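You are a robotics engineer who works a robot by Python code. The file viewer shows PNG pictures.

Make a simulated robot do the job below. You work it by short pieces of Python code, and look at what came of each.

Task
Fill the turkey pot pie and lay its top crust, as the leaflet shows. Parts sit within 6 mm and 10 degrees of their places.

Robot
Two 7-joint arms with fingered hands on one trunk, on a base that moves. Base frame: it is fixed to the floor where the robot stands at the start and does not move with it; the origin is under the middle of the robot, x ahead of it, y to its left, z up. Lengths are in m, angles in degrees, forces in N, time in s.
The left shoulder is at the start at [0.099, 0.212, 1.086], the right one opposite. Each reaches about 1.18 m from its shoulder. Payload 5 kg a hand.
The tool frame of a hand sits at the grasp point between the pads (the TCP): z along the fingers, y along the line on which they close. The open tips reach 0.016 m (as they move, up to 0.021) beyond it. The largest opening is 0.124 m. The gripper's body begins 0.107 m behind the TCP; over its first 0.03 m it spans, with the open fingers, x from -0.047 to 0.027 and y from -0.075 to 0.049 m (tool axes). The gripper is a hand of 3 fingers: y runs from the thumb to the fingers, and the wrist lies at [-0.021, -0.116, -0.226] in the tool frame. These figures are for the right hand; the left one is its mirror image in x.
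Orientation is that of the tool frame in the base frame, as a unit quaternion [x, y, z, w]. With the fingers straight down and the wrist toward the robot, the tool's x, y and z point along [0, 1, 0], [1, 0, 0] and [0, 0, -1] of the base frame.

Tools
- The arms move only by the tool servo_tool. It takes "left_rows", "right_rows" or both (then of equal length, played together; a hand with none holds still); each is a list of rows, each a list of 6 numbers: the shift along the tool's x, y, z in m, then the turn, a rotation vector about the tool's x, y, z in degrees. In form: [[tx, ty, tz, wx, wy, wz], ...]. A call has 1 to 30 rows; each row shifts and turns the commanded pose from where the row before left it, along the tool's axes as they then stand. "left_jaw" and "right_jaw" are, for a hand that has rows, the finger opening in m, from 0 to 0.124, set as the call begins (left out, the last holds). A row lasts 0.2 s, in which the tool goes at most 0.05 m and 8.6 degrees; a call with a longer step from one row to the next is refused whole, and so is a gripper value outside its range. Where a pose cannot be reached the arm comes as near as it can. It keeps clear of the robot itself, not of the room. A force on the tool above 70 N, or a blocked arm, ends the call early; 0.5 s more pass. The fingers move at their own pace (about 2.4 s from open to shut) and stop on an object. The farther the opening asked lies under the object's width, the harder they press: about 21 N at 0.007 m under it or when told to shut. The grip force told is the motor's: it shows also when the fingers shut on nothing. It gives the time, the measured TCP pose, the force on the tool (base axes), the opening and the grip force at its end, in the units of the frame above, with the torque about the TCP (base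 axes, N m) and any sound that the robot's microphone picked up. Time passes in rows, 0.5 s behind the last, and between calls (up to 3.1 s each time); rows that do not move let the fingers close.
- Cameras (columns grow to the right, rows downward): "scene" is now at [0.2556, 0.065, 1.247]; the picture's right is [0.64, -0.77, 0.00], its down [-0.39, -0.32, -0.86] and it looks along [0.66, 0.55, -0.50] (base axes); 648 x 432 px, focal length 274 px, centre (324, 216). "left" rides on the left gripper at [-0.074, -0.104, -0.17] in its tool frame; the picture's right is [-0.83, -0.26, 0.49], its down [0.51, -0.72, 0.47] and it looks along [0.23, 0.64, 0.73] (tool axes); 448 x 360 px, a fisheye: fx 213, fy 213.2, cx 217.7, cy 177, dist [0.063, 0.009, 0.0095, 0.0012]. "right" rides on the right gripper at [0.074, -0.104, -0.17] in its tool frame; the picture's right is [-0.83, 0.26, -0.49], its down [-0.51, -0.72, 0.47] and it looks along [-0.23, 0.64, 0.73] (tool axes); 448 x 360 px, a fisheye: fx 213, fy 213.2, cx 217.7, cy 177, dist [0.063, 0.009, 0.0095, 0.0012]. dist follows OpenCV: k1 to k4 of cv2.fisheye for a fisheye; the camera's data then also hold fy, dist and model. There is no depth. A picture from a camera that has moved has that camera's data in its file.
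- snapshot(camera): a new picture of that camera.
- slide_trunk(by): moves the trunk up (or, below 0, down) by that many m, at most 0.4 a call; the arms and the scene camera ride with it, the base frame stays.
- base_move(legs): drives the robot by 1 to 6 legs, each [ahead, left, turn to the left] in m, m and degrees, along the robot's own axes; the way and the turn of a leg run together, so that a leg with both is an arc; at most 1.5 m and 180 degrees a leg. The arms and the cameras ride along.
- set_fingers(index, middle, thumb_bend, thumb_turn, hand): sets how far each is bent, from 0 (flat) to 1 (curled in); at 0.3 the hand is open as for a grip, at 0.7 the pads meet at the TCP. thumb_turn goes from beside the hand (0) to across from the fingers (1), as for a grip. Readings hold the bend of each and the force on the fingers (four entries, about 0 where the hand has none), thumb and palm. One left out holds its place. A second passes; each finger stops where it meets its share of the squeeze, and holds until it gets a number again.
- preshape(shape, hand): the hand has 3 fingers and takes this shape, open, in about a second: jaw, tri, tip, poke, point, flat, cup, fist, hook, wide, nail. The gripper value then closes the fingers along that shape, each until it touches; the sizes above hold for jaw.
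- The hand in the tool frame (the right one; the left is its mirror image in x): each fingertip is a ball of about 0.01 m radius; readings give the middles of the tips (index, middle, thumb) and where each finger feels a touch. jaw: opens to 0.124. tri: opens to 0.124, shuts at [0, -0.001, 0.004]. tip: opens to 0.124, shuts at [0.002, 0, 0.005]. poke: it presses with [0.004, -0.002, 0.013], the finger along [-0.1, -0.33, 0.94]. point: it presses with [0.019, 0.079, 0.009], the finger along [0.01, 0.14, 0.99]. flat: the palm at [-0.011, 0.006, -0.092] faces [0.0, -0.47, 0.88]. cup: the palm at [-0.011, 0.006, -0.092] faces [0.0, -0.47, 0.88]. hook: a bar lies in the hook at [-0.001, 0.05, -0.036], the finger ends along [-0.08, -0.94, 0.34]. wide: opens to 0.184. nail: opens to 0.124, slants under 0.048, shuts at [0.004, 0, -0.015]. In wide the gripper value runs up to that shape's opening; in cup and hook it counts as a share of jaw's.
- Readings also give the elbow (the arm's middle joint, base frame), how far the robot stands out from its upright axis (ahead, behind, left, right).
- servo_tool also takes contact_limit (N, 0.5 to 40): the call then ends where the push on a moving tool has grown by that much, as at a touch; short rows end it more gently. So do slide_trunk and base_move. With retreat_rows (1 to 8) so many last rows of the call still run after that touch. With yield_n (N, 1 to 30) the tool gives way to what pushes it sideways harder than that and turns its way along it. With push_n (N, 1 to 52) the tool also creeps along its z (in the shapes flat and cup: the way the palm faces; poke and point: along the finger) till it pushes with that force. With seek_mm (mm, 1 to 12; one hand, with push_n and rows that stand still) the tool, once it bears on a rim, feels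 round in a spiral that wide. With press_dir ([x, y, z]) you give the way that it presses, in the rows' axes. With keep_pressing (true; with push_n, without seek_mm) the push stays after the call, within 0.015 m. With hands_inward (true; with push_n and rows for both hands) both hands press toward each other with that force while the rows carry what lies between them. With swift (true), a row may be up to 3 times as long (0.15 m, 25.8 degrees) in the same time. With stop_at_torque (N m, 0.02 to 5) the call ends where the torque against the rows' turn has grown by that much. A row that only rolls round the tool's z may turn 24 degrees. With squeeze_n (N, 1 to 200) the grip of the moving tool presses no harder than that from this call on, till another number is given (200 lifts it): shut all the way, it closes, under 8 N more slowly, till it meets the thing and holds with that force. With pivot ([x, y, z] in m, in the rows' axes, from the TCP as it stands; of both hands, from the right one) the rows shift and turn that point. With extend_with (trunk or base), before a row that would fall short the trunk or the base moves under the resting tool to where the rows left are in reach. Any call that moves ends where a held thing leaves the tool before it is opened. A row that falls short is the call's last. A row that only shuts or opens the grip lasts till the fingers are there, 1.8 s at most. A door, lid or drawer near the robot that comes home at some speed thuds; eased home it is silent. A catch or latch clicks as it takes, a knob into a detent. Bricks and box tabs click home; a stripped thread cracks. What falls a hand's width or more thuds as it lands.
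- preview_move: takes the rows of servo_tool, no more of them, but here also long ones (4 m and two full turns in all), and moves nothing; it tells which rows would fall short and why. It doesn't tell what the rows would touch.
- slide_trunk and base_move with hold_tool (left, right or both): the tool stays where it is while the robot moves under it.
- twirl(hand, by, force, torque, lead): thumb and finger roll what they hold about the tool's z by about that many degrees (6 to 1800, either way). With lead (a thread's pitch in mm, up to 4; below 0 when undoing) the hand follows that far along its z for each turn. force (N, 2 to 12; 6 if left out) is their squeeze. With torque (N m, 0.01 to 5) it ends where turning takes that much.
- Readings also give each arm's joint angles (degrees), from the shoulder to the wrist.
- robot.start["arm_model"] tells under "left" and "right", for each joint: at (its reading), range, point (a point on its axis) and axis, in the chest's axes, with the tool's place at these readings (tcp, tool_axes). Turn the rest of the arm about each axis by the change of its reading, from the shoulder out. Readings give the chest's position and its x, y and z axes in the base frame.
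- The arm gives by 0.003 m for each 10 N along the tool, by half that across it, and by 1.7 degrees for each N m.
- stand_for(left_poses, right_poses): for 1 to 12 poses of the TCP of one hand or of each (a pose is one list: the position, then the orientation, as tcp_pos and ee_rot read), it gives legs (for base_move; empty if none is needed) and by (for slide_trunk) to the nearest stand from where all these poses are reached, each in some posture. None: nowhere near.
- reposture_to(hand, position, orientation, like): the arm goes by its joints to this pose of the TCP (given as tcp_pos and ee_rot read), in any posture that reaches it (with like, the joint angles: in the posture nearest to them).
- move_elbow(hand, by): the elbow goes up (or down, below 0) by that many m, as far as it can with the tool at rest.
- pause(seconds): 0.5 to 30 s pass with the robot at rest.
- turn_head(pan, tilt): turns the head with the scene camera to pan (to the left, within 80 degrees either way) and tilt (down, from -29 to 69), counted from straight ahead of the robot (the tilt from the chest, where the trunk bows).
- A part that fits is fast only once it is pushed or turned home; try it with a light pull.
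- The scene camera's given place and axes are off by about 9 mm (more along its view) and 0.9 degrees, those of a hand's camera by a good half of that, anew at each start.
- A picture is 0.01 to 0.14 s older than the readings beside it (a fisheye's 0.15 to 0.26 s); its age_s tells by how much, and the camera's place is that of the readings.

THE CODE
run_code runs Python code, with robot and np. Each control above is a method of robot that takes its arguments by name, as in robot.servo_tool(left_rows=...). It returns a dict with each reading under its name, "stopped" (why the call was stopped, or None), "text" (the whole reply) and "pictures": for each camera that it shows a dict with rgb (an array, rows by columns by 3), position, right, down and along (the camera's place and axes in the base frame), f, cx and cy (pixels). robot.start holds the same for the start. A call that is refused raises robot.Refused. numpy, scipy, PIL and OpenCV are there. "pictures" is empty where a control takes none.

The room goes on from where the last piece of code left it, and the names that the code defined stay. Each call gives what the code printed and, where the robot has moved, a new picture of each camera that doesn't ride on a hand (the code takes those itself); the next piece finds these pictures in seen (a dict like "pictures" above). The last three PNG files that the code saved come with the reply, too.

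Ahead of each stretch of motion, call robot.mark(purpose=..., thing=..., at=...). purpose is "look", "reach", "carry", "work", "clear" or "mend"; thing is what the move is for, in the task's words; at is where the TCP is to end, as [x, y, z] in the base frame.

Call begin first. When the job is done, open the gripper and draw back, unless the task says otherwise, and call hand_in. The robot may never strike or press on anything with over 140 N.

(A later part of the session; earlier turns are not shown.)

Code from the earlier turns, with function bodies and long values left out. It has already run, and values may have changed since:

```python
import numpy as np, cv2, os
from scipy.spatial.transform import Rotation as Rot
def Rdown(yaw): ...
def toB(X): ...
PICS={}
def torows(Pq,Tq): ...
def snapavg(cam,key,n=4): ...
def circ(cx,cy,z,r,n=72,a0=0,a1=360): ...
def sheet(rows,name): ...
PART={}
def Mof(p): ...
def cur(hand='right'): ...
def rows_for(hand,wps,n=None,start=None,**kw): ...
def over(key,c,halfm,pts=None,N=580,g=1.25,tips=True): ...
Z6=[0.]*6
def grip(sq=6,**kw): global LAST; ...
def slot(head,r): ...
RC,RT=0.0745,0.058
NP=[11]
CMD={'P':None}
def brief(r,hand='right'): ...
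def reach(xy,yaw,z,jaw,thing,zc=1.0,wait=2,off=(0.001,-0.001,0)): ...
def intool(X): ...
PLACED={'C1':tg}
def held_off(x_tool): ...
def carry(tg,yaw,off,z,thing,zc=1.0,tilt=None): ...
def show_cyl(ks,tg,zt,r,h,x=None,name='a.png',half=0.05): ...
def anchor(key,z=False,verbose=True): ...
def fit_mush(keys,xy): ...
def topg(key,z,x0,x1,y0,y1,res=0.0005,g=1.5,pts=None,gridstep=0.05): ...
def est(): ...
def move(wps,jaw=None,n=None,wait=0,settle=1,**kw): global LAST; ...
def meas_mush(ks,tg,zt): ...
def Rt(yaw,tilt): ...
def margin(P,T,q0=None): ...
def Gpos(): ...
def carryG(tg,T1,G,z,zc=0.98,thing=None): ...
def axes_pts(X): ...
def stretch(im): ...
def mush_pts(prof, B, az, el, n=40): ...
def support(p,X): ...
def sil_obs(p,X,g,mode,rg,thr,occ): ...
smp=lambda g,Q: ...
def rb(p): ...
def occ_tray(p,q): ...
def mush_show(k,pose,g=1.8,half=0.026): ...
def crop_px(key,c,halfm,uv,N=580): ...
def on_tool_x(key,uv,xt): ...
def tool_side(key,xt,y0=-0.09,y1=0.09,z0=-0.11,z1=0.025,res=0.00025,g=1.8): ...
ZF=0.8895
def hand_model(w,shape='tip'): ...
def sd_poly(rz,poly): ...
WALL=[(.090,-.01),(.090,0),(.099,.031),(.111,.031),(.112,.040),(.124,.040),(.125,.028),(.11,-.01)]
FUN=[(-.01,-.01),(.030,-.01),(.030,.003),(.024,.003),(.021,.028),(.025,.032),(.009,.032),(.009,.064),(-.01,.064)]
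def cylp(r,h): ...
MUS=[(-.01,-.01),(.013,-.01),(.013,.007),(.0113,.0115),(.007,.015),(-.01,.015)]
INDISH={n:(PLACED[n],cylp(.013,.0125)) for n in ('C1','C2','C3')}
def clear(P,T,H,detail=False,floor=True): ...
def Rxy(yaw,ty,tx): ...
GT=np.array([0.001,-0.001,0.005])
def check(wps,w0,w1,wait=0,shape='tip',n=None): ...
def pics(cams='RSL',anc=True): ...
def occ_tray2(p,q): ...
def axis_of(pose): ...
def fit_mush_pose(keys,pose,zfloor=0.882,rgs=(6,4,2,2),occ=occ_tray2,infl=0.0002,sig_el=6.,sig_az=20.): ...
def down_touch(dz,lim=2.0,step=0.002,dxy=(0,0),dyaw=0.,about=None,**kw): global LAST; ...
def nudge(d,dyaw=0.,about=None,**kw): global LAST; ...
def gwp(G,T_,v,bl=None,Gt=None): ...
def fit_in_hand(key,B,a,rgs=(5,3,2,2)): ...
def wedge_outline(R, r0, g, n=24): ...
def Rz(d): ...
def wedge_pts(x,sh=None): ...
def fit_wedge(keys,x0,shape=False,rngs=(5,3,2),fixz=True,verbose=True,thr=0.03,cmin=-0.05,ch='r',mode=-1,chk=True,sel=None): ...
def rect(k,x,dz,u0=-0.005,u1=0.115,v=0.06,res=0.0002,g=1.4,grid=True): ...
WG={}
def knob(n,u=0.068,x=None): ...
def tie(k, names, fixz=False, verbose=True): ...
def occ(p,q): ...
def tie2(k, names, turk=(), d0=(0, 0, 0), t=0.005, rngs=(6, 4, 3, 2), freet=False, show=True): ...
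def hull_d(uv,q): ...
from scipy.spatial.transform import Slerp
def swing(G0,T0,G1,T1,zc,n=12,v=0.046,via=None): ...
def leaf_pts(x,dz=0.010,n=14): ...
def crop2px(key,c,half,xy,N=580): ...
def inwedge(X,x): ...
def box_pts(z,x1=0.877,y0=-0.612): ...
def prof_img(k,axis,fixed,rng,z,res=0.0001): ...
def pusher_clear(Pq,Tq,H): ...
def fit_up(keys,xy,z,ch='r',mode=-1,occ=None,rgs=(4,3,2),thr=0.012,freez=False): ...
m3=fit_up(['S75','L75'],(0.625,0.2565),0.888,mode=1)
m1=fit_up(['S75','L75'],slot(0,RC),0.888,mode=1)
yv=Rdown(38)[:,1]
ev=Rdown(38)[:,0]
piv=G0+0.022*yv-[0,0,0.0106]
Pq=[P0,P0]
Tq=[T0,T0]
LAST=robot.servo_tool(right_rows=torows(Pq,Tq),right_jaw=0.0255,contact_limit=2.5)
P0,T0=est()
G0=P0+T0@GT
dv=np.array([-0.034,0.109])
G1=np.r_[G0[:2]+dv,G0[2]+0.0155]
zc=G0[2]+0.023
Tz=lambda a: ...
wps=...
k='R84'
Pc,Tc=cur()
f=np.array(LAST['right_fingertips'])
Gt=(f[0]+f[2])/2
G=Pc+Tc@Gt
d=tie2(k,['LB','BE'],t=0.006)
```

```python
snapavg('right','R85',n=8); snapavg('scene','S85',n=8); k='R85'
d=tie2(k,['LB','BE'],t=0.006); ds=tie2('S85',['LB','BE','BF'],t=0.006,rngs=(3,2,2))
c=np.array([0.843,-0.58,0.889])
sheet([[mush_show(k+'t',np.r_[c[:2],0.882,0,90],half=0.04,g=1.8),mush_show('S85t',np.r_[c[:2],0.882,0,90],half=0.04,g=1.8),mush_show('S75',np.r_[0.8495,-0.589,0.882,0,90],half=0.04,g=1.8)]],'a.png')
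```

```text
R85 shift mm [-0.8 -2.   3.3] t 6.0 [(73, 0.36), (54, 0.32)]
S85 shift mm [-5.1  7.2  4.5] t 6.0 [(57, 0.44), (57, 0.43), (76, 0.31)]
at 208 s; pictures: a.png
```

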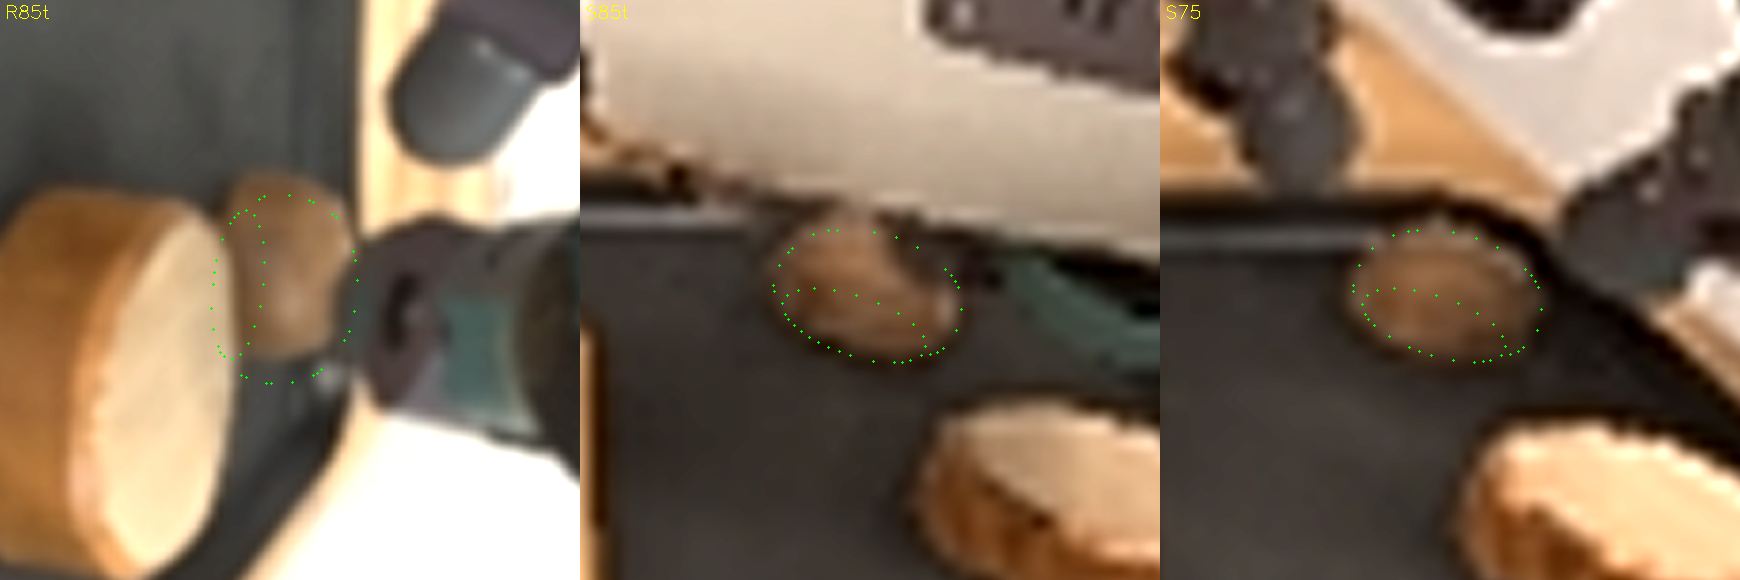

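```python
CMD['P']=None; CMD['T']=None
T1=Rot.from_rotvec(-np.radians(2.0)*Rdown(42)[:,0]).as_matrix()@Rt(42,50); XM=np.array([0.8453,-0.5806,0.8955])
P0,T0=est(); G0=P0+T0@GT
robot.mark(purpose='mend',thing='mushroom',at=toB(XM-T1@GT).tolist())
wps=[gwp(XM+[0,0,0.019],T1,0.008,0.003),gwp(XM+[0,0,0.005],T1,0.006)]
move(wps,jaw=0.029,settle=0)
snapavg('right','R86',n=6); k='R86'; d=tie2(k,['LB','BE'],t=0.006); Pc,Tc=cur(); G=Pc+Tc@GT; print('G',G.round(4))
sheet([[mush_show(k,np.r_[G[:2],0.882+d[2],0,90],half=0.04,g=1.8),over(k+'t',[0.8,-0.53,0.89],0.11,np.vstack([wedge_pts(WG['LB'])[0],leaf_pts(WG['LB']),circ(*PART['T4'],24)]),g=1.5,tips=False)]],'a.png')
```

```text
rows 5 t 209.4 stop  P [ 0.8459 -0.578   0.9047] rd [ 0.8452 -0.5788  0.9041] yaw 41.9 F [-0.1  0.9  0. ] w 0.0263 ff [0.1, 0.0, 0.1, 0.1, 0.0, 0.0] q [86, 74, -65, 96, 39, -31, -13]
    ['right_fingertips: [[0.0015, 0.0238, 0.0059], [-0.0129, -0.0049, -0.0568], [0.0007, -0.0256, 0.0024]]']
    err mm [ 2.1 -0.4  0.2] deg [ 0.14 -0.1  -0.07]
R86 shift mm [ 1.6 -3.8  3.9] t 6.0 [(72, 0.46), (35, 1.05)]
G [ 0.8474 -0.581   0.9007]
at 209 s; pictures: scene, a.png
```

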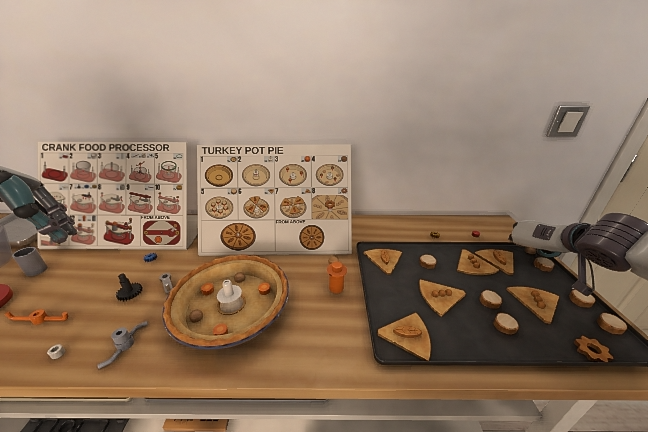

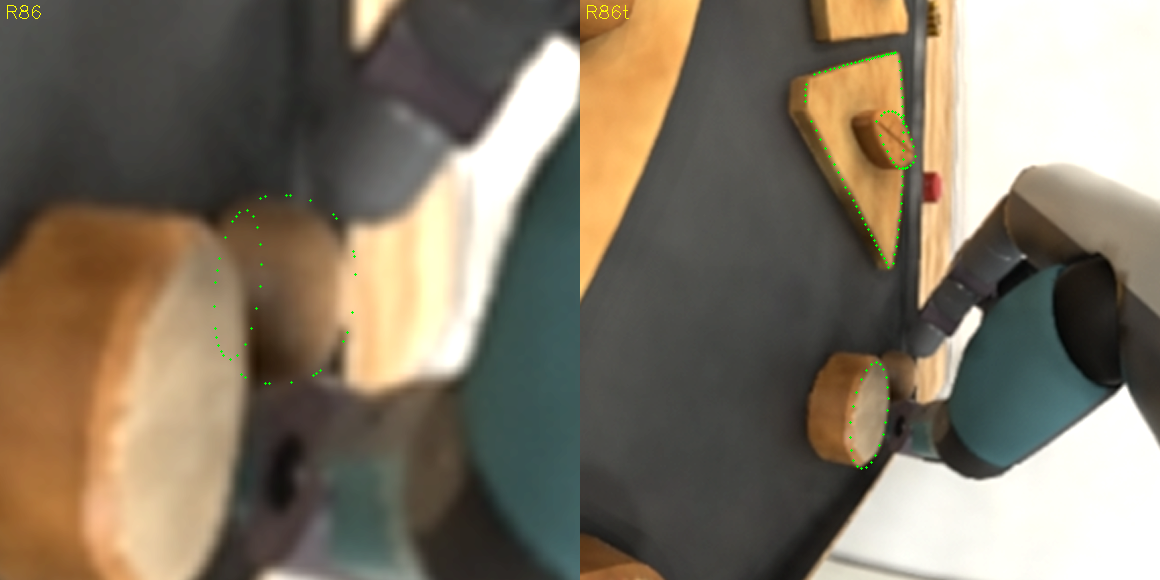

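```python
CMD['P']=None
down_touch(0.0065,lim=1.2,step=0.0013,dxy=(0.0002,-0.0005))
grip(6)
snapavg('right','R87',n=6); k='R87'; Pc,Tc=cur(); f=np.array(LAST['right_fingertips']); Gt=(f[0]+f[2])/2; G=Pc+Tc@Gt; print('G',G.round(4),'dist',np.linalg.norm(f[0]-f[2]).round(4))
for i in (0,2):
    t_=LAST['right_touch'][i]
    if t_: v_=Tc@(np.array(t_)-f[i])*1000; print('contact - centre (e,y,z) mm',(Rdown(42).T@v_*[1,1,-1]).round(1))
d=tie2(k,['LB','BE'],t=0.006)
sheet([[mush_show(k,np.r_[G-[0,0,0.0115],0,90],half=0.03,g=1.8),mush_show('R82',np.r_[0.8441,-0.5802,0.896-0.0115,0,90],half=0.03,g=1.8)]],'a.png')
```

```text
t 211.2 stop stopped in row 5 (right hand): the force on the tool changed P [ 0.8436 -0.5765  0.8981] rd [ 0.8433 -0.5791  0.898 ] yaw 41.9 F [-1.2 -0.1  1.1] w 0.0261 ff [0.1, 0.1, 0.0, 0.0, 0.5, 0.0] q [86, 74, -65, 96, 38, -31, -12]
    ['right_fingertips: [[0.0015, 0.0238, 0.0059], [-0.0129, -0.0049, -0.0568], [-0.0011, -0.0245, 0.0031]]', 'right_touch: [-, -, [0.0039, -0.0299, 0.0157]]']
t 212.3 stop  P [ 0.8437 -0.5767  0.898 ] rd [ 0.8434 -0.5792  0.8979] yaw 41.9 F [ 1.2 -0.3  0.6] w 0.0215 ff [3.4, 0.1, 0.1, 0.0, 4.0, 0.0] q [86, 74, -65, 96, 38, -31, -12]
    ['right_mean force: [-0.14, 0.1, 1.36]', 'right_fingertips: [[0.002, 0.0186, 0.0054], [-0.0118, -0.0037, -0.0633], [-0.0015, -0.0214, 0.0028]]', 'right_touch: [[0.0022, 0.0121, 0.0067], -, [0.0019, -0.0159, 0.0074]]']
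G [ 0.8447 -0.5798  0.8951] dist 0.0402
contact - centre (e,y,z) mm [-0.9 -6.5 -1.2]
contact - centre (e,y,z) mm [-1.4  5.7 -5.4]
R87 shift mm [-0.  -3.4  1.9] t 6.0 [(72, 0.28), (37, 0.25)]
at 212 s; pictures: scene, a.png
```

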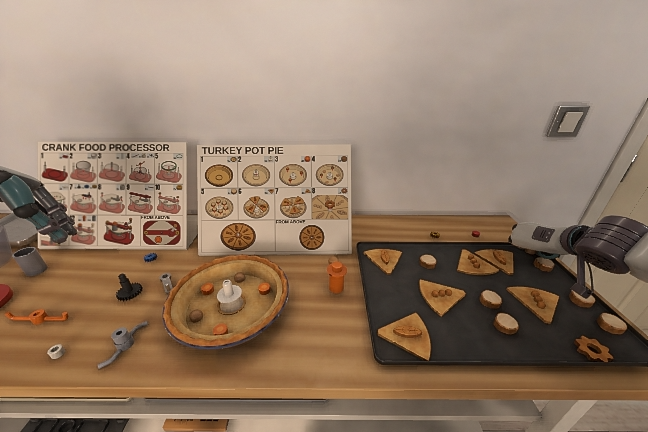

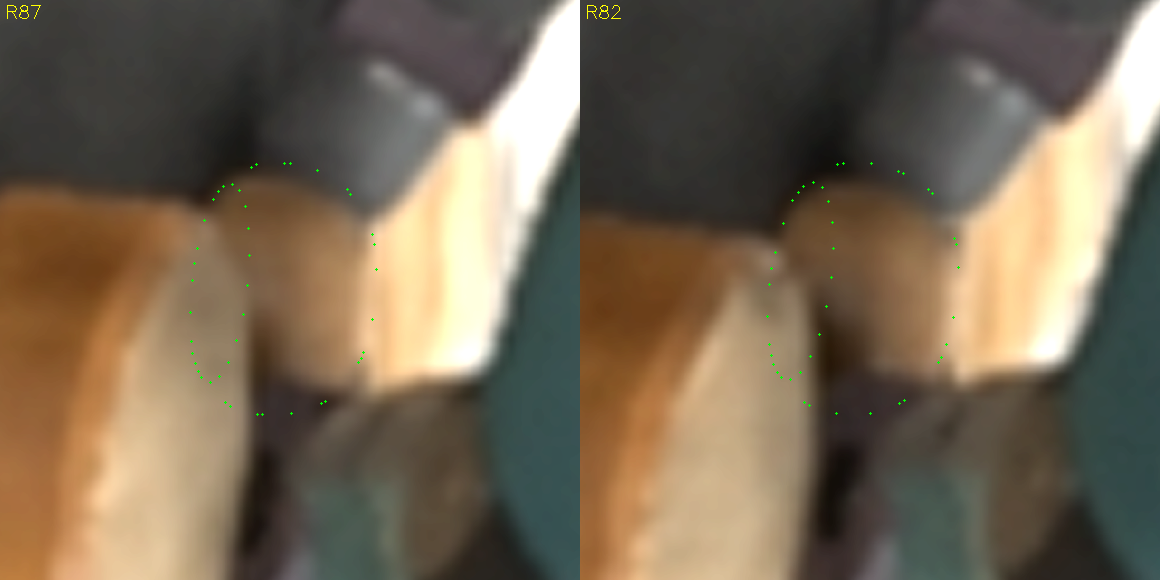

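```python
P0,T0=est(); G0=P0+T0@GT; dv=np.array([-0.035,0.1058]); Tz=lambda a:Rz(a)@T0
path=[(0,0,0),(0,0.001,0),(0.01,0.009,0.5),(0.14,0.019,4),(0.42,0.0225,11),(0.72,0.0225,18),(0.92,0.021,23),(0.99,0.018,25),(1,0.0158,25)]
Tq=[Tz(a) for _,_,a in path]; Pq=[G0+np.r_[dv*s,z]-T_@GT for (s,z,_),T_ in zip(path,Tq)]
rows=torows(Pq,Tq); assert robot.preview_move(right_rows=rows)['text'].startswith('every')
robot.mark(purpose='carry',thing='mushroom',at=toB(Pq[-1]).tolist())
LAST=robot.servo_tool(right_rows=rows); brief(LAST); ok=LAST['stopped'] is None; CMD['P']=Pq[-1] if ok else None; CMD['T']=Tq[-1] if ok else None; CMD['zfree']=False
snapavg('right','R88',n=6); snapavg('scene','S88',n=4); k='R88'
Pc,Tc=cur(); f=np.array(LAST['right_fingertips']); Gt=(f[0]+f[2])/2; G=Pc+Tc@Gt; d=tie2(k,['LB','BE'],t=0.006)
print('G',G.round(4),'in wedge',inwedge(G-d,WG['LB']).round(4),'dist',np.linalg.norm(f[0]-f[2]).round(4))
sheet([[mush_show(k,np.r_[G-[0,0,0.0115],0,90],half=0.04,g=1.6),over(k+'t',G,0.09,np.vstack([wedge_pts(WG['LB'])[0],leaf_pts(WG['LB'])]),g=1.5,tips=False),over('S88',G,0.06,None,g=1.6,tips=False)]],'a.png')
```

```text
t 214.4 stop  P [ 0.8096 -0.4715  0.9155] rd [ 0.808  -0.473   0.9154] yaw 66.5 F [ 0.5  0.3 -0.1] w 0.021 ff [3.0, 0.0, 0.1, 0.0, 2.9, 0.1] q [90, 78, -71, 103, 75, -21, -54]
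    ['right_fingertips: [[0.0026, 0.0196, 0.005], [-0.0126, -0.0043, -0.0658], [-0.0001, -0.022, 0.004]]', 'right_touch: [[0.0026, 0.012, 0.0072], -, [0.0023, -0.0133, 0.0066]]']
R88 shift mm [-0.7 -1.8  2.8] t 6.0 [(59, 0.33), (72, 0.29)]
G [ 0.8116 -0.4736  0.9116] in wedge [ 0.0709 -0.0004  0.0219] dist 0.0417
at 214 s; pictures: scene, a.png
```

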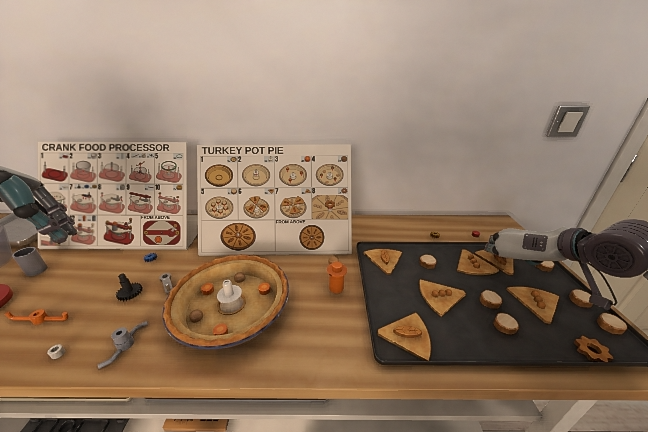

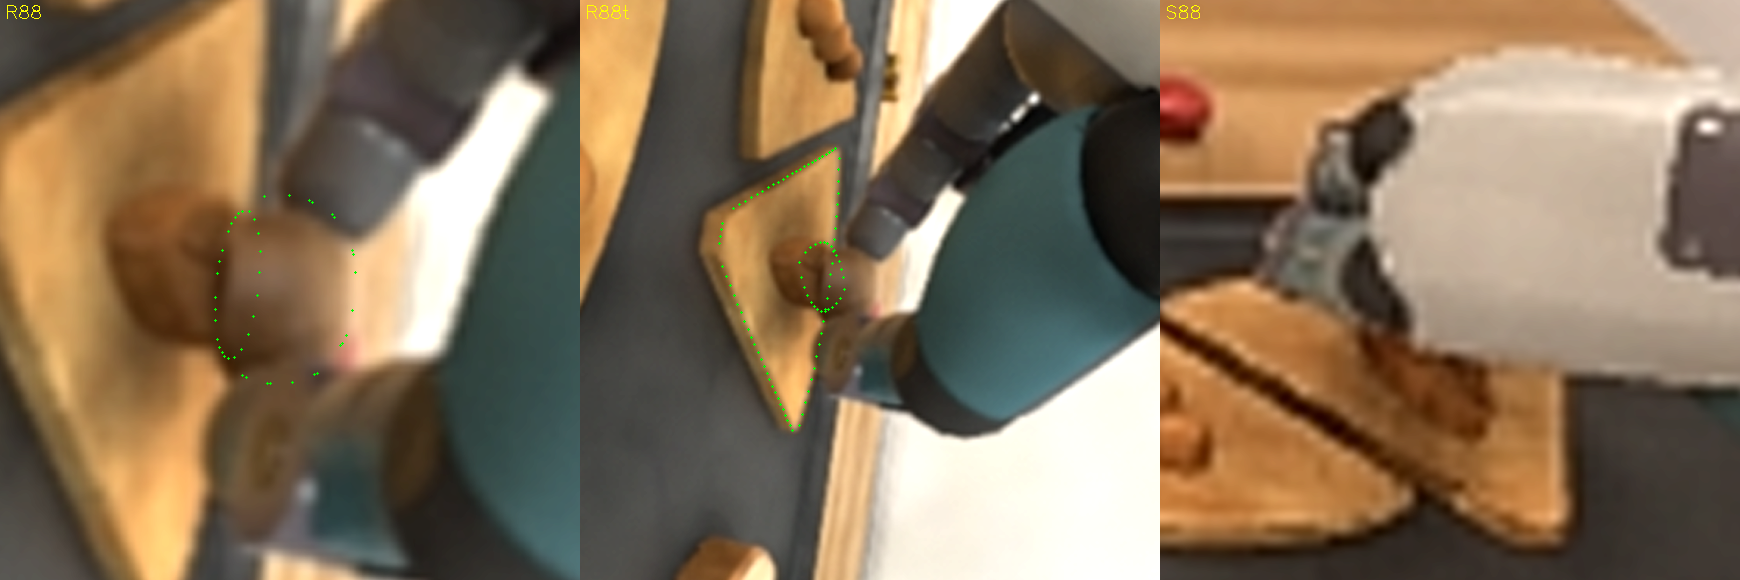

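```python
P0,T0=est(); G0=P0+T0@GT; T1=Rt(75,12); G1=G0+[0.001,-0.0005,0.001]; sl=Slerp([0,1],Rot.from_matrix([T0,T1]))
wps=[gwp(G0+(G1-G0)*f_,sl(f_).as_matrix(),0.03,0.0001) for f_ in (0.2,0.4,0.6,0.8)]+[gwp(G1,T1,0.02)]
robot.mark(purpose='reach',thing='mushroom',at=toB(G1-[0,0,0.008]-T1@GT).tolist())
move(wps,jaw=0.030,wait=2)
snapavg('right','R89',n=6); snapavg('scene','S89',n=4); k='R89'
Pc,Tc=cur(); G=Pc+Tc@GT; d=tie2(k,['LB','BE'],t=0.006); print('G',G.round(4),'in wedge',inwedge(G-d,WG['LB']).round(4))
yk=np.r_[G[:2],0.897+d[2],0,90]
sheet([[mush_show(k,yk,half=0.03,g=1.4),over(k+'t',G,0.09,np.vstack([wedge_pts(WG['LB'])[0],leaf_pts(WG['LB'])]),g=1.5,tips=False),over('S89',G,0.06,None,g=1.6,tips=False)]],'a.png')
```

```text
rows 11 t 217.7 stop  P [ 0.8123 -0.4745  0.9171] rd [ 0.8122 -0.4751  0.9171] yaw 74.9 F [0.  0.3 0.4] w 0.0284 ff [0.0, 0.0, 0.0, 0.1, 0.0, 0.0] q [102, 63, -69, 75, 112, -68, -74]
    ['right_fingertips: [[0.0024, 0.0249, 0.005], [-0.012, -0.0047, -0.0573], [-0.0004, -0.0253, 0.0038]]']
    err mm [-0.4  0.   0.5] deg [-0.1   0.14 -0.09]
R89 shift mm [ 0.2 -2.   1.8] t 6.0 [(61, 0.49), (70, 0.46)]
G [ 0.812  -0.4755  0.912 ] in wedge [ 0.0706 -0.002   0.0232]
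at 218 s; pictures: scene, a.png
```

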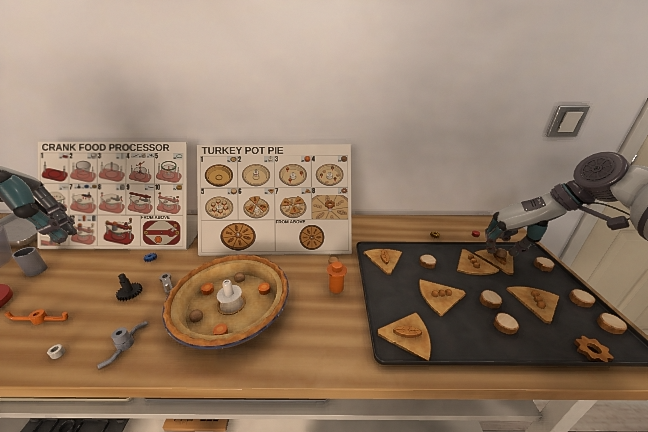

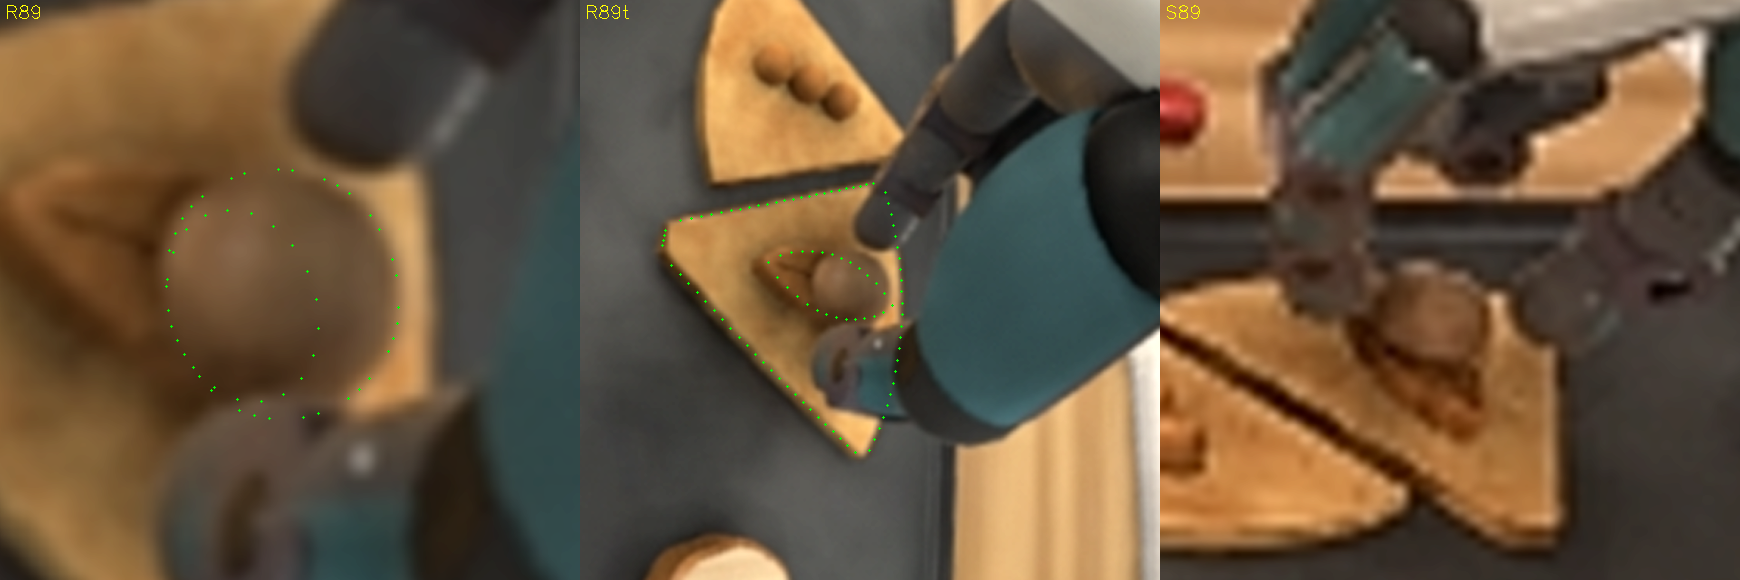

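```python
down_touch(0.0078,lim=1.5,step=0.0026,dxy=(-0.0005,0.0004))
grip(3.0)
snapavg('right','R90',n=4); k='R90'; Pc,Tc=cur(); f=np.array(LAST['right_fingertips']); Gt=(f[0]+f[2])/2; G=Pc+Tc@Gt; d=tie2(k,['LB','BE'],t=0.006)
print('G',G.round(4),'in wedge',inwedge(G-d,WG['LB']).round(4),'dist',np.linalg.norm(f[0]-f[2]).round(4))
for i in (0,2):
    t_=LAST['right_touch'][i]
    if t_: v_=Tc@(np.array(t_)-f[i])*1000; print('contact - centre (e,y,z) mm',(Rdown(75).T@v_*[1,1,-1]).round(1))
sheet([[mush_show(k,np.r_[G-[0,0,0.0055],0,90],half=0.03,g=1.5)]],'a.png')
```

```text
t 218.7 stop  P [ 0.8107 -0.4732  0.9092] rd [ 0.8109 -0.4752  0.91  ] yaw 74.8 F [-0.1  0.4  0.5] w 0.0284 ff [0.0, 0.0, 0.0, 0.0, 0.0, 0.0] q [101, 63, -69, 75, 111, -67, -74]
    ['right_fingertips: [[0.0024, 0.0249, 0.005], [-0.012, -0.0047, -0.0573], [-0.0004, -0.0253, 0.0038]]']
t 219.8 stop  P [ 0.8106 -0.4731  0.9095] rd [ 0.8109 -0.4751  0.9102] yaw 74.8 F [0.3 0.5 0.6] w 0.0178 ff [3.9, 0.0, 0.1, 0.1, 3.6, 0.0] q [101, 63, -69, 75, 112, -67, -74]
    ['right_mean force: [-0.14, 0.34, 0.48]', 'right_fingertips: [[0.0021, 0.0184, 0.0059], [-0.0126, -0.004, -0.0615], [-0.0002, -0.0222, 0.004]]', 'right_touch: [[0.0019, 0.0126, 0.0063], -, [-0.0008, -0.014, 0.004]]']
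R90 shift mm [-0.6 -2.3  1.7] t 6.0 [(59, 0.37), (69, 0.42)]
G [ 0.8102 -0.475   0.9045] in wedge [ 0.0695 -0.0013  0.0158] dist 0.0407
contact - centre (e,y,z) mm [-0.3 -5.8 -0.3]
contact - centre (e,y,z) mm [-0.6  8.2  0.1]
at 220 s; pictures: scene, a.png
```

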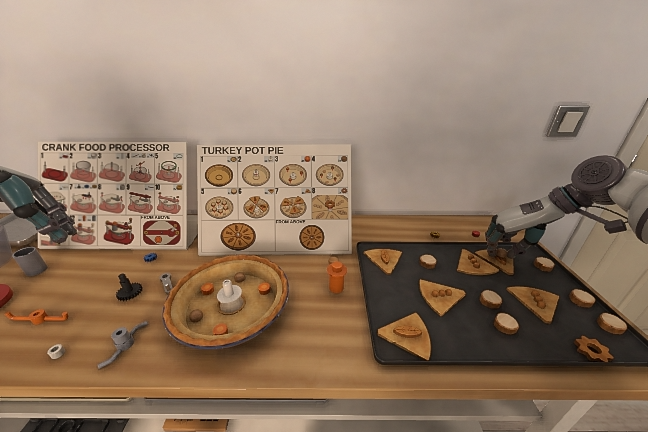

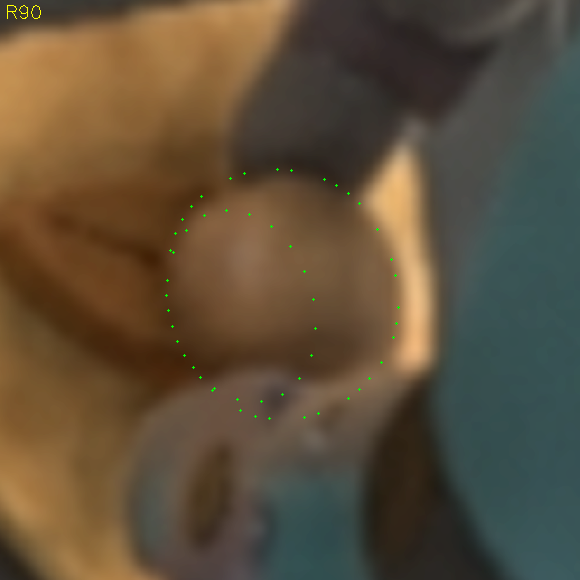

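```python
INDISH['M3']=(m3[:2].copy(),INDISH['M1'][1]); PLACED['M3']=m3[:2].copy()
P0,T0=est(); G0=P0+T0@GT; tg=slot(240,RC); T1=Rt(-31,12)
wps=[gwp(G0+[0,0,0.012],T0,0.012,0.0001),gwp(np.r_[G0[:2]+[-0.008,0.02],0.94],Rt(73,12),0.03,0.02),gwp([0.69,-0.2,0.95],Rt(30,12),0.046,0.08),gwp([0.635,0.0,0.962],Rt(-10,12),0.046,0.06),gwp(np.r_[tg,0.96],T1,0.035,0.015),gwp(np.r_[tg,0.93],T1,0.022,0.0001),gwp(np.r_[tg,0.911],T1,0.010)]
check(wps,0.02,0.02); rows,Pq,Tq=rows_for('right',wps,start=est()); print('pusher',pusher_clear(Pq,Tq,hand_model(0.02)))
robot.mark(purpose='carry',thing='mushroom',at=toB(np.r_[tg,0.903]-T1@GT).tolist())
move(wps)
ks=pics('RSL'); Pc,Tc=cur(); f=np.array(LAST['right_fingertips']); Gt=(f[0]+f[2])/2; G=Pc+Tc@Gt
Ga=G+(PICS[ks[0]]['position']-PICS[ks[0]]['pos0']); print('G',G.round(4),'G anchored',Ga.round(4),'target',tg.round(4))
y3=np.r_[Ga-[0,0,0.0058],0,90]
sheet([[mush_show(k_,y3,half=0.04,g=1.5) for k_ in ks]],'a.png')
```

```text
rows 22 {'wall': 8.7, 'funnel': 42.1, 'floor': 5.3, 'C1': 31.6, 'C2': 31.3, 'C3': 127.6, 'M1': 95.1, 'M3': 91.0}
pusher 30.6
rows 23 t 224.9 stop  P [0.6258 0.1293 0.9175] rd [0.6256 0.1289 0.9166] yaw -31.0 F [-0.9  0.4  0.3] w 0.0178 ff [3.8, 0.0, 0.0, 0.1, 3.8, 0.1] q [133, 3, -109, 103, 76, -101, 125]
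    ['right_fingertips: [[0.0021, 0.0184, 0.0059], [-0.0133, -0.0046, -0.0645], [-0.0002, -0.0222, 0.004]]', 'right_touch: [[0.0017, 0.0116, 0.0064], -, [0.0005, -0.0133, 0.0039]]']
    err mm [ 1.1 -0.5  1.4] deg [-0.01  0.09  0.04]
R75 anchor mm [ 0.8  1.6 -1.2] (119, 0)
L75 [-0.7  3.2] G [0.6241 0.1302 0.9124] G anchored [0.6249 0.1318 0.9113] target [0.6238 0.1303]
at 225 s; pictures: scene, a.png
```

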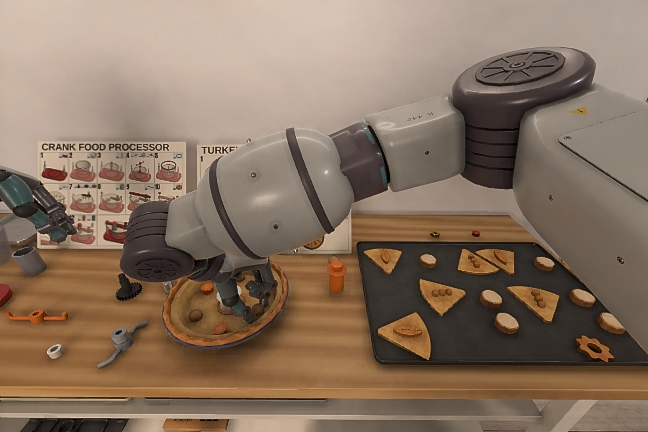

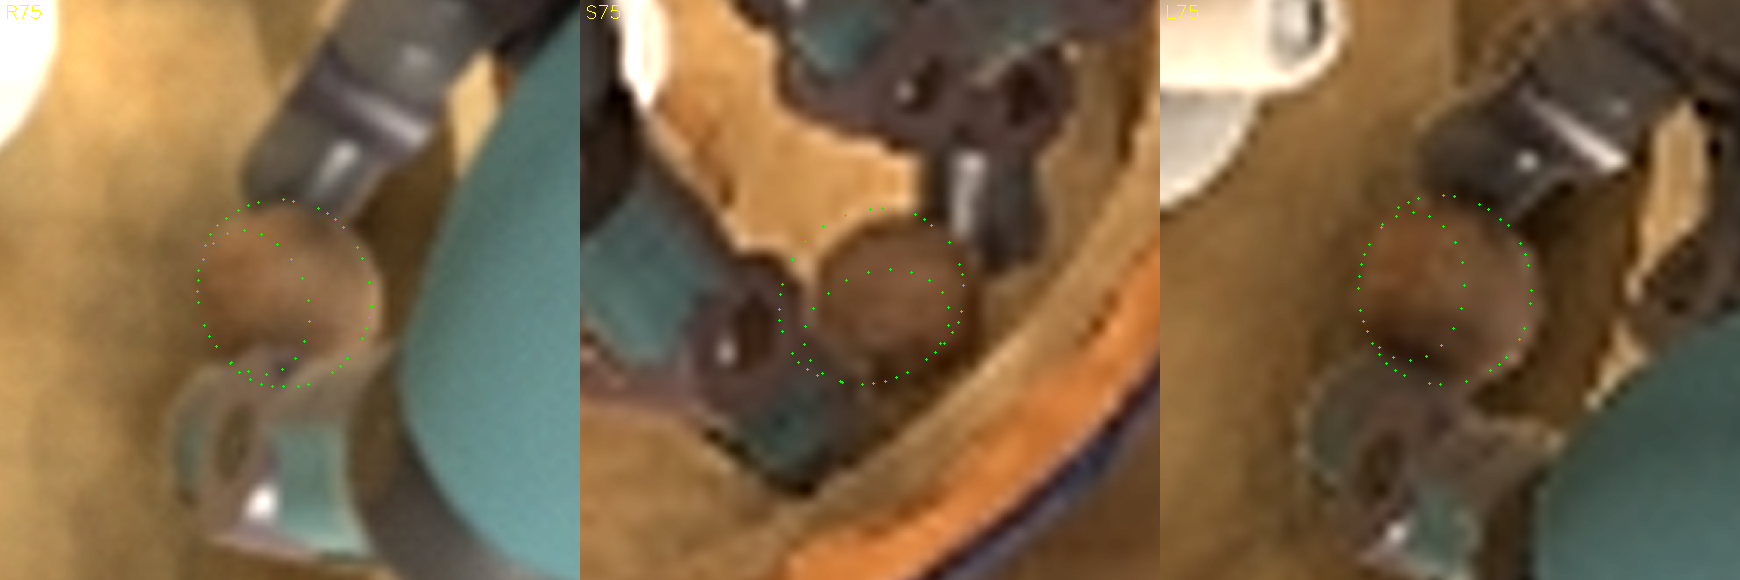

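```python
NP[0]=100
down_touch(0.013,lim=1.5,step=0.002,dxy=(-0.0006,-0.0006))
ks=pics('RSL'); Pc,Tc=cur(); f=np.array(LAST['right_fingertips']); Gt=(f[0]+f[2])/2; G=Pc+Tc@Gt
Ga=G+(PICS[ks[0]]['position']-PICS[ks[0]]['pos0']); print('G',G.round(4),'G anchored',Ga.round(4),'target',tg.round(4))
y3=np.r_[tg,Ga[2]-0.0058,0,90]
sheet([[mush_show(k_,y3,half=0.04,g=1.5) for k_ in ks]],'a.png')
```

```text
t 226.6 stop stopped in row 6 (right hand): the force on the tool changed P [0.6263 0.1291 0.9094] rd [0.6255 0.1274 0.9094] yaw -30.9 F [0.2 0.  0.3] w 0.0179 ff [4.2, 0.0, 0.0, 0.0, 4.1, 0.0] q [132, 3, -110, 103, 76, -100, 125]
    ['right_fingertips: [[0.0021, 0.0184, 0.0059], [-0.0133, -0.0046, -0.0645], [0.0008, -0.0239, 0.0044]]', 'right_touch: [[0.0013, 0.0122, 0.0058], -, [0.0014, -0.014, 0.0043]]']
R101 anchor mm [ 0.5  1.7 -0.9] (122, 0)
L101 [-0.9  3.1] G [0.6242 0.1308 0.9041] G anchored [0.6246 0.1325 0.9032] target [0.6238 0.1303]
at 227 s; pictures: scene, a.png
```

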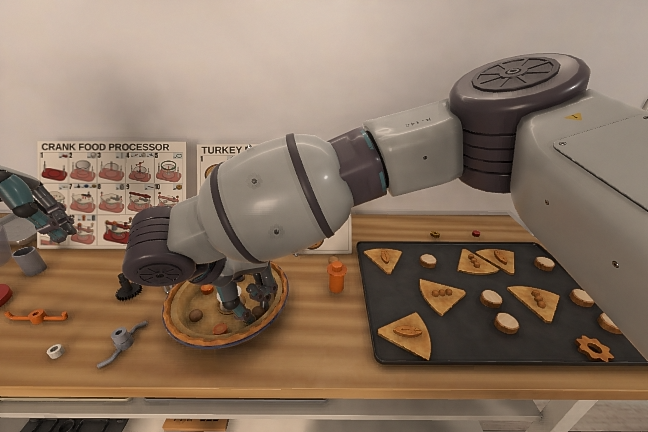

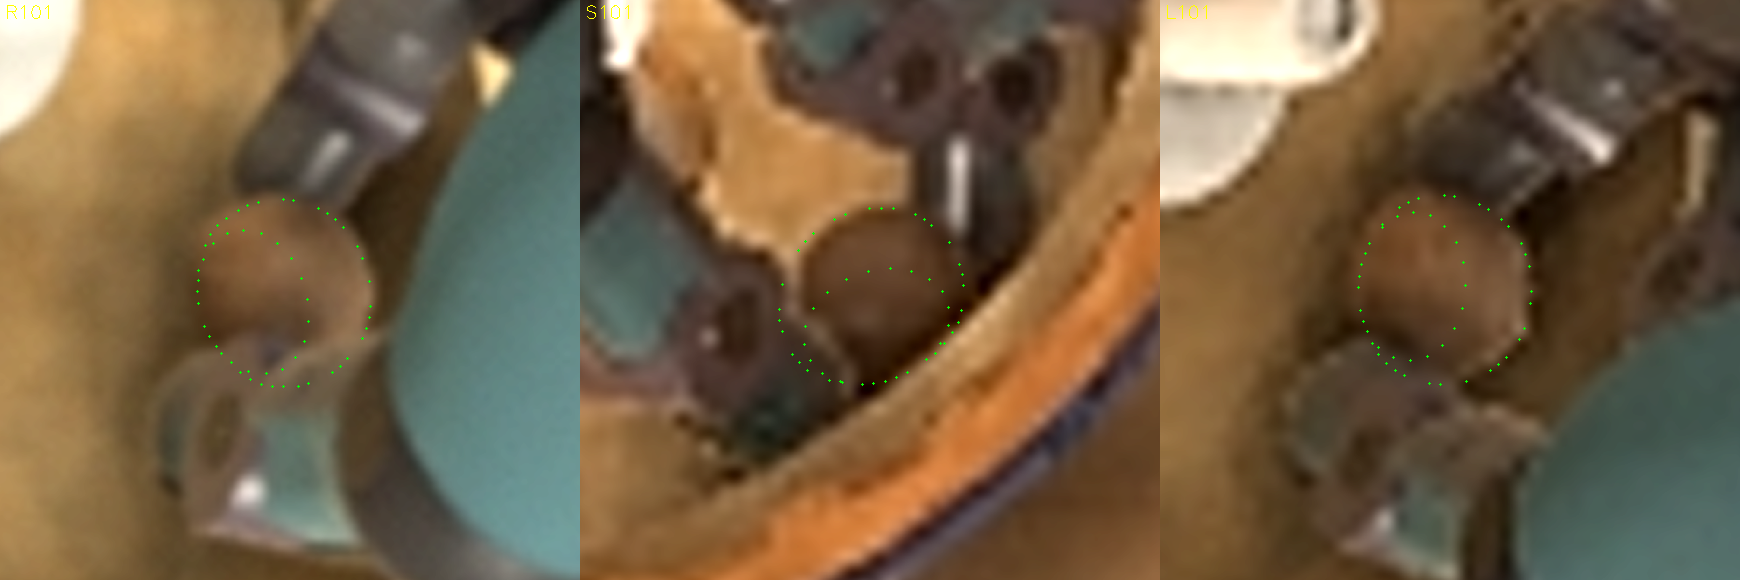

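```python
robot.mark(purpose='clear',thing='mushroom',at=toB(cur()[0]).tolist())
LAST=robot.servo_tool(right_rows=[Z6]*2,right_jaw=0.027); brief(LAST)
ks=pics('RSL'); y3=np.r_[tg,0.888,0,90]
sheet([[mush_show(k_,y3,half=0.04,g=1.7) for k_ in ks]],'a.png')
PLACED['M2']=tg.copy(); INDISH['M2']=(tg.copy(),INDISH['M1'][1]); INDISH['M1']=(m1[:2].copy(),INDISH['M1'][1])
print(RT,WALL,FUN,MUS)
base=dict(INDISH); H=hand_model(0.039)
for head in (-90,-30,30,90,150,210):
    for others in (False,True):
        INDISH.clear(); INDISH.update(base)
        if others:
            for h2 in (head-60,head+60): INDISH['T%d'%h2]=(slot(h2,RT),cylp(0.0197,0.016))
        res=[]
        for yaw in range(-60,125,4):
            best=max((clear(*gwp(np.r_[slot(head,RT),ZF+0.0135],Rxy(yaw,ty,tx),0)[:2],H,floor=False),ty,tx) for ty in (-15,0,15) for tx in (0,))
            res.append((round(best[0]*1000,1),yaw,best[1]))
        pk=[res[i] for i in range(len(res)) if res[i][0]>=max(r[0] for r in res[max(0,i-3):i+4]) and res[i][0]>-4]
        print(head,'with neighbours' if others else 'alone',[tuple(map(float,p_)) for p_ in pk])
INDISH.clear(); INDISH.update(base)
```

```text
t 228.2 stop  P [0.6263 0.1291 0.9094] rd [0.6254 0.1273 0.9094] yaw -31.0 F [-0.8 -0.8  0.5] w 0.0244 ff [0.0, 0.0, 0.0, 0.1, 0.0, 0.0] q [132, 3, -110, 103, 76, -100, 125]
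    ['right_mean force: [0.12, 0.27, 0.17]', 'right_fingertips: [[0.0007, 0.0243, 0.0052], [-0.0126, -0.0048, -0.0579], [-0.0001, -0.0252, 0.0039]]']
R102 anchor mm [ 0.3  1.3 -0.8] (119, 0)
L102 [-1.1  2.7] 0.058 [(0.09, -0.01), (0.09, 0), (0.099, 0.031), (0.111, 0.031), (0.112, 0.04), (0.124, 0.04), (0.125, 0.028), (0.11, -0.01)] [(-0.01, -0.01), (0.03, -0.01), (0.03, 0.003), (0.024, 0.003), (0.021, 0.028), (0.025, 0.032), (0.009, 0.032), (0.009, 0.064), (-0.01, 0.064)] [(-0.01, -0.01), (0.013, -0.01), (0.013, 0.007), (0.0113, 0.0115), (0.007, 0.015), (-0.01, 0.015)]
-90 alone [(-1.0, -44.0, 15.0), (-2.3, 36.0, 15.0)]
-90 with neighbours [(-2.0, -44.0, 15.0), (-3.2, 40.0, 15.0)]
-30 alone [(0.3, 20.0, 15.0), (-2.9, 100.0, 15.0)]
-30 with neighbours [(-2.0, 16.0, 15.0), (-3.2, 100.0, 15.0)]
30 alone [(-1.0, -16.0, -15.0), (-1.0, 76.0, 15.0)]
30 with neighbours [(-1.4, -16.0, -15.0), (-2.0, 76.0, 15.0)]
90 alone [(-3.0, -36.0, 0.0), (-1.0, 44.0, -15.0)]
90 with neighbours [(-3.2, -40.0, -15.0), (-1.4, 44.0, -15.0)]
150 alone [(0.3, 100.0, -15.0)]
150 with neighbours [(-1.4, 104.0, -15.0)]
210 alone [(-2.9, -20.0, 15.0), (-3.1, 80.0, -15.0)]
210 with neighbours [(-3.2, -20.0, 15.0), (-3.2, 80.0, -15.0)]
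at 228 s; pictures: scene, a.png
```

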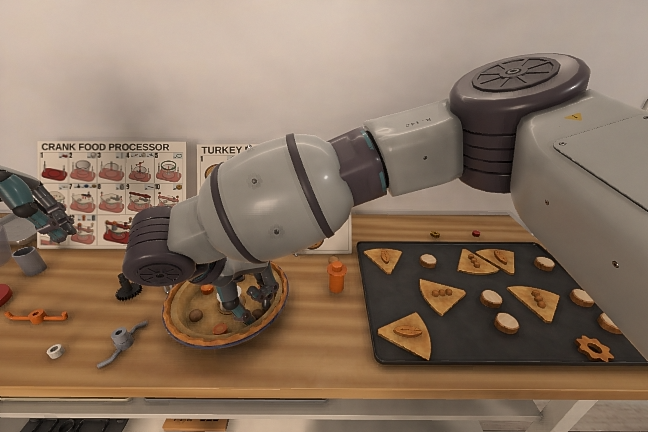

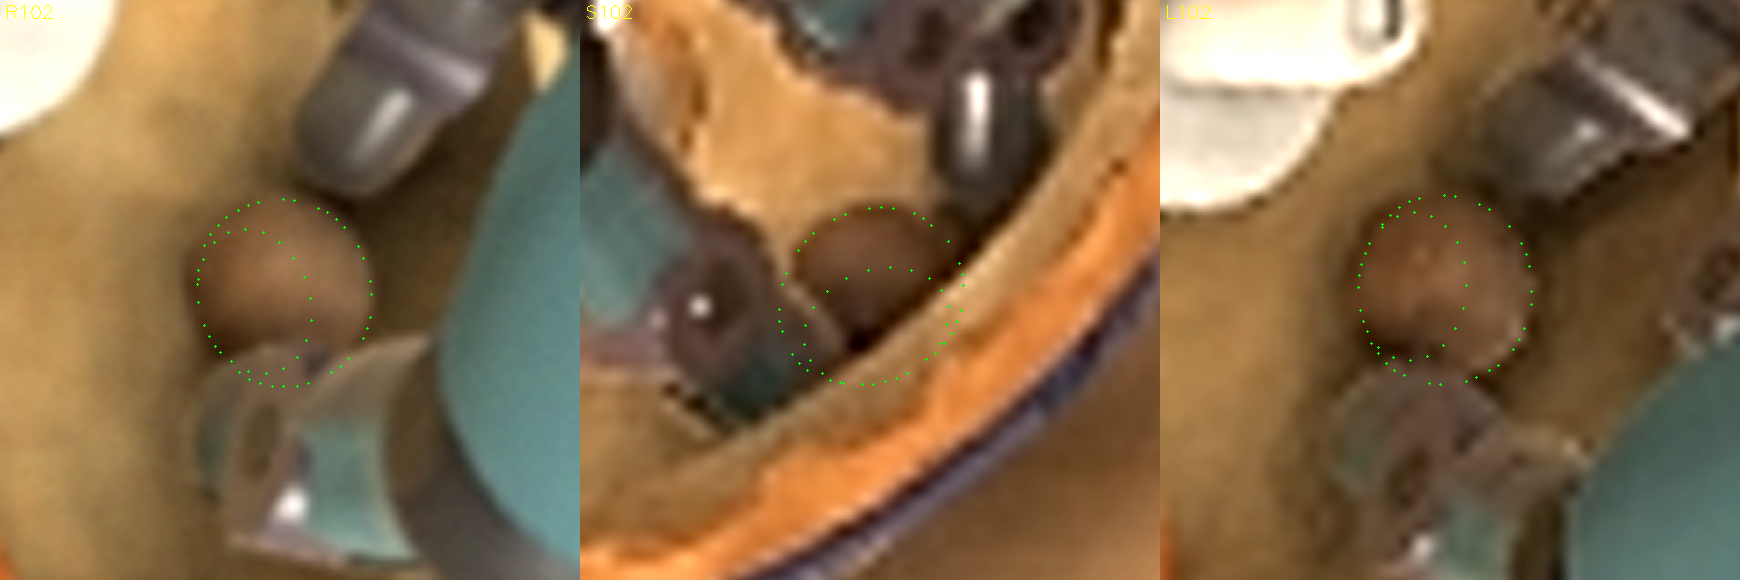

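```python
from scipy.optimize import minimize
def tk_clear(head,yaw,ty,dr,dt,w=0.038,dz=0.001,detail=False):
    c,s=np.cos(np.radians(head)),np.sin(np.radians(head)); xy=slot(head,RT+dr)+dt*np.array([-s,c])
    P_,T_,_=gwp(np.r_[xy,ZF+0.0135+dz],Rt(yaw,ty),0)
    return clear(P_,T_,hand_model(w),detail,floor=False),xy,P_,T_
opts={-90:[-44,38],-30:[18,100,-76],30:[-16,76],90:[44,-38],150:[102,20,-166],210:[-20,80,164]}
for head in opts:
    for y0 in opts[head]:
        if abs(y0)>110 or y0<-60: continue
        for off in (0.0,0.002):
            def cost(v): 
                o=v[2:]/max(1,np.linalg.norm(v[2:]))*off
                return -tk_clear(head,v[0],np.clip(v[1],-25,25),*o)[0]*1000
            best=min((minimize(cost,[y0,t0,-0.8,0],method='Nelder-Mead',options=dict(initial_simplex=np.array([y0,t0,-0.8,0])+np.vstack([np.zeros(4),np.diag([4,8,.5,.5])]),maxfev=150)) for t0 in (-12,12)),key=lambda r:r.fun)
            v=best.x; o=v[2:]/max(1,np.linalg.norm(v[2:]))*off; c_,xy,P_,T_=tk_clear(head,v[0],np.clip(v[1],-25,25),*o,detail=True)
            print(head,'yaw %.0f ty %.0f'%(v[0],np.clip(v[1],-25,25)),(o*1000).round(1),{k_:float(x) for k_,x in c_.items() if x<4},margin(P_,T_) if off else '')
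```

```text
-90 yaw -43 ty 20 [-0. -0.] {'wall': 0.1, 'funnel': 0.1, 'C1': 0.1} 
-90 yaw -44 ty 17 [-1.1 -1.7] {'wall': 1.1, 'funnel': 1.1, 'C1': 1.1} (14, [134, -3, -115, 89, 88, -101, 127])
-90 yaw 39 ty 25 [ 0. -0.] {'wall': -0.6, 'funnel': -0.6, 'M2': -0.6} 
-90 yaw 39 ty 24 [-0.6  1.9] {'wall': 0.5, 'funnel': 0.5, 'M2': 0.5} (30, [116, 17, -96, 114, 40, -84, 54])
-30 yaw 20 ty 22 [-0. -0.] {'wall': 1.4, 'funnel': 1.4, 'M1': 1.4} 
-30 yaw 19 ty 20 [-1.  -1.7] {'wall': 2.4, 'funnel': 2.4, 'M1': 2.4} (28, [120, 10, -99, 101, 48, -87, 70])
-30 yaw 101 ty 24 [-0. -0.] {'wall': -1.6, 'funnel': -1.6, 'C1': -1.6} 
-30 yaw 102 ty 23 [-1.2  1.6] {'wall': -0.5, 'funnel': -0.5, 'C1': -0.5} (44, [99, 23, -73, 100, 74, -59, -37])
30 yaw -17 ty -16 [-0.  0.] {'wall': 0.1, 'funnel': 0.1, 'M1': 0.1} 
30 yaw -17 ty -15 [-0.7  1.9] {'wall': 1.1, 'funnel': 1.1, 'M1': 1.1} (27, [113, 10, -92, 101, 43, -88, 115])
30 yaw 77 ty 20 [-0. -0.] {'wall': 0.1, 'funnel': 0.1, 'C3': 0.1} 
30 yaw 76 ty 17 [-1.1 -1.7] {'wall': 1.1, 'funnel': 1.1, 'C3': 1.1} (38, [104, 15, -79, 99, 57, -62, 3])
90 yaw 43 ty -16 [-0.  0.] {'wall': 0.0, 'funnel': 0.0, 'C3': 0.0} 
90 yaw 43 ty -14 [-0.7  1.9] {'wall': 1.1, 'funnel': 1.1, 'C3': 1.1} (39, [102, 16, -79, 100, 60, -62, 45])
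90 yaw -39 ty -14 [-0.  0.] {'wall': -1.4, 'funnel': -1.4, 'M3': -1.4} 
90 yaw -38 ty -16 [ 0.4 -2. ] {'wall': -0.3, 'funnel': -0.3, 'M3': -0.3} (16, [121, 0, -101, 100, 54, -99, 144])
150 yaw 100 ty -19 [-0.  0.] {'wall': 1.3, 'funnel': 1.3, 'M3': 1.3} 
150 yaw 100 ty -18 [-0.6  1.9] {'wall': 2.2, 'funnel': 2.2, 'M3': 2.2} (35, [102, 12, -75, 85, 104, -74, -27])
150 yaw 18 ty -12 [-0. -0.] {'wall': -2.7, 'funnel': -2.7, 'C2': -2.7} 
150 yaw 18 ty -13 [-0.2 -2. ] {'wall': -1.6, 'funnel': -1.6, 'C2': -1.6} (30, [107, 17, -86, 114, 44, -76, 85])
210 yaw -19 ty 24 [-0. -0.] {'wall': -1.6, 'funnel': -1.6, 'C2': -1.6} 
210 yaw -18 ty 23 [-1.2  1.6] {'wall': -0.5, 'funnel': -0.5, 'C2': -0.5} (15, [134, -5, -113, 98, 77, -100, 111])
210 yaw 80 ty -13 [-0.  0.] {'wall': -1.8, 'funnel': -1.8, 'M2': -1.8} 
210 yaw 79 ty -12 [-1.1 -1.7] {'wall': -0.7, 'funnel': -0.6, 'M2': -0.7} (42, [100, 23, -74, 102, 86, -65, -2])
at 228 s; pictures: none, as the robot has not moved
```

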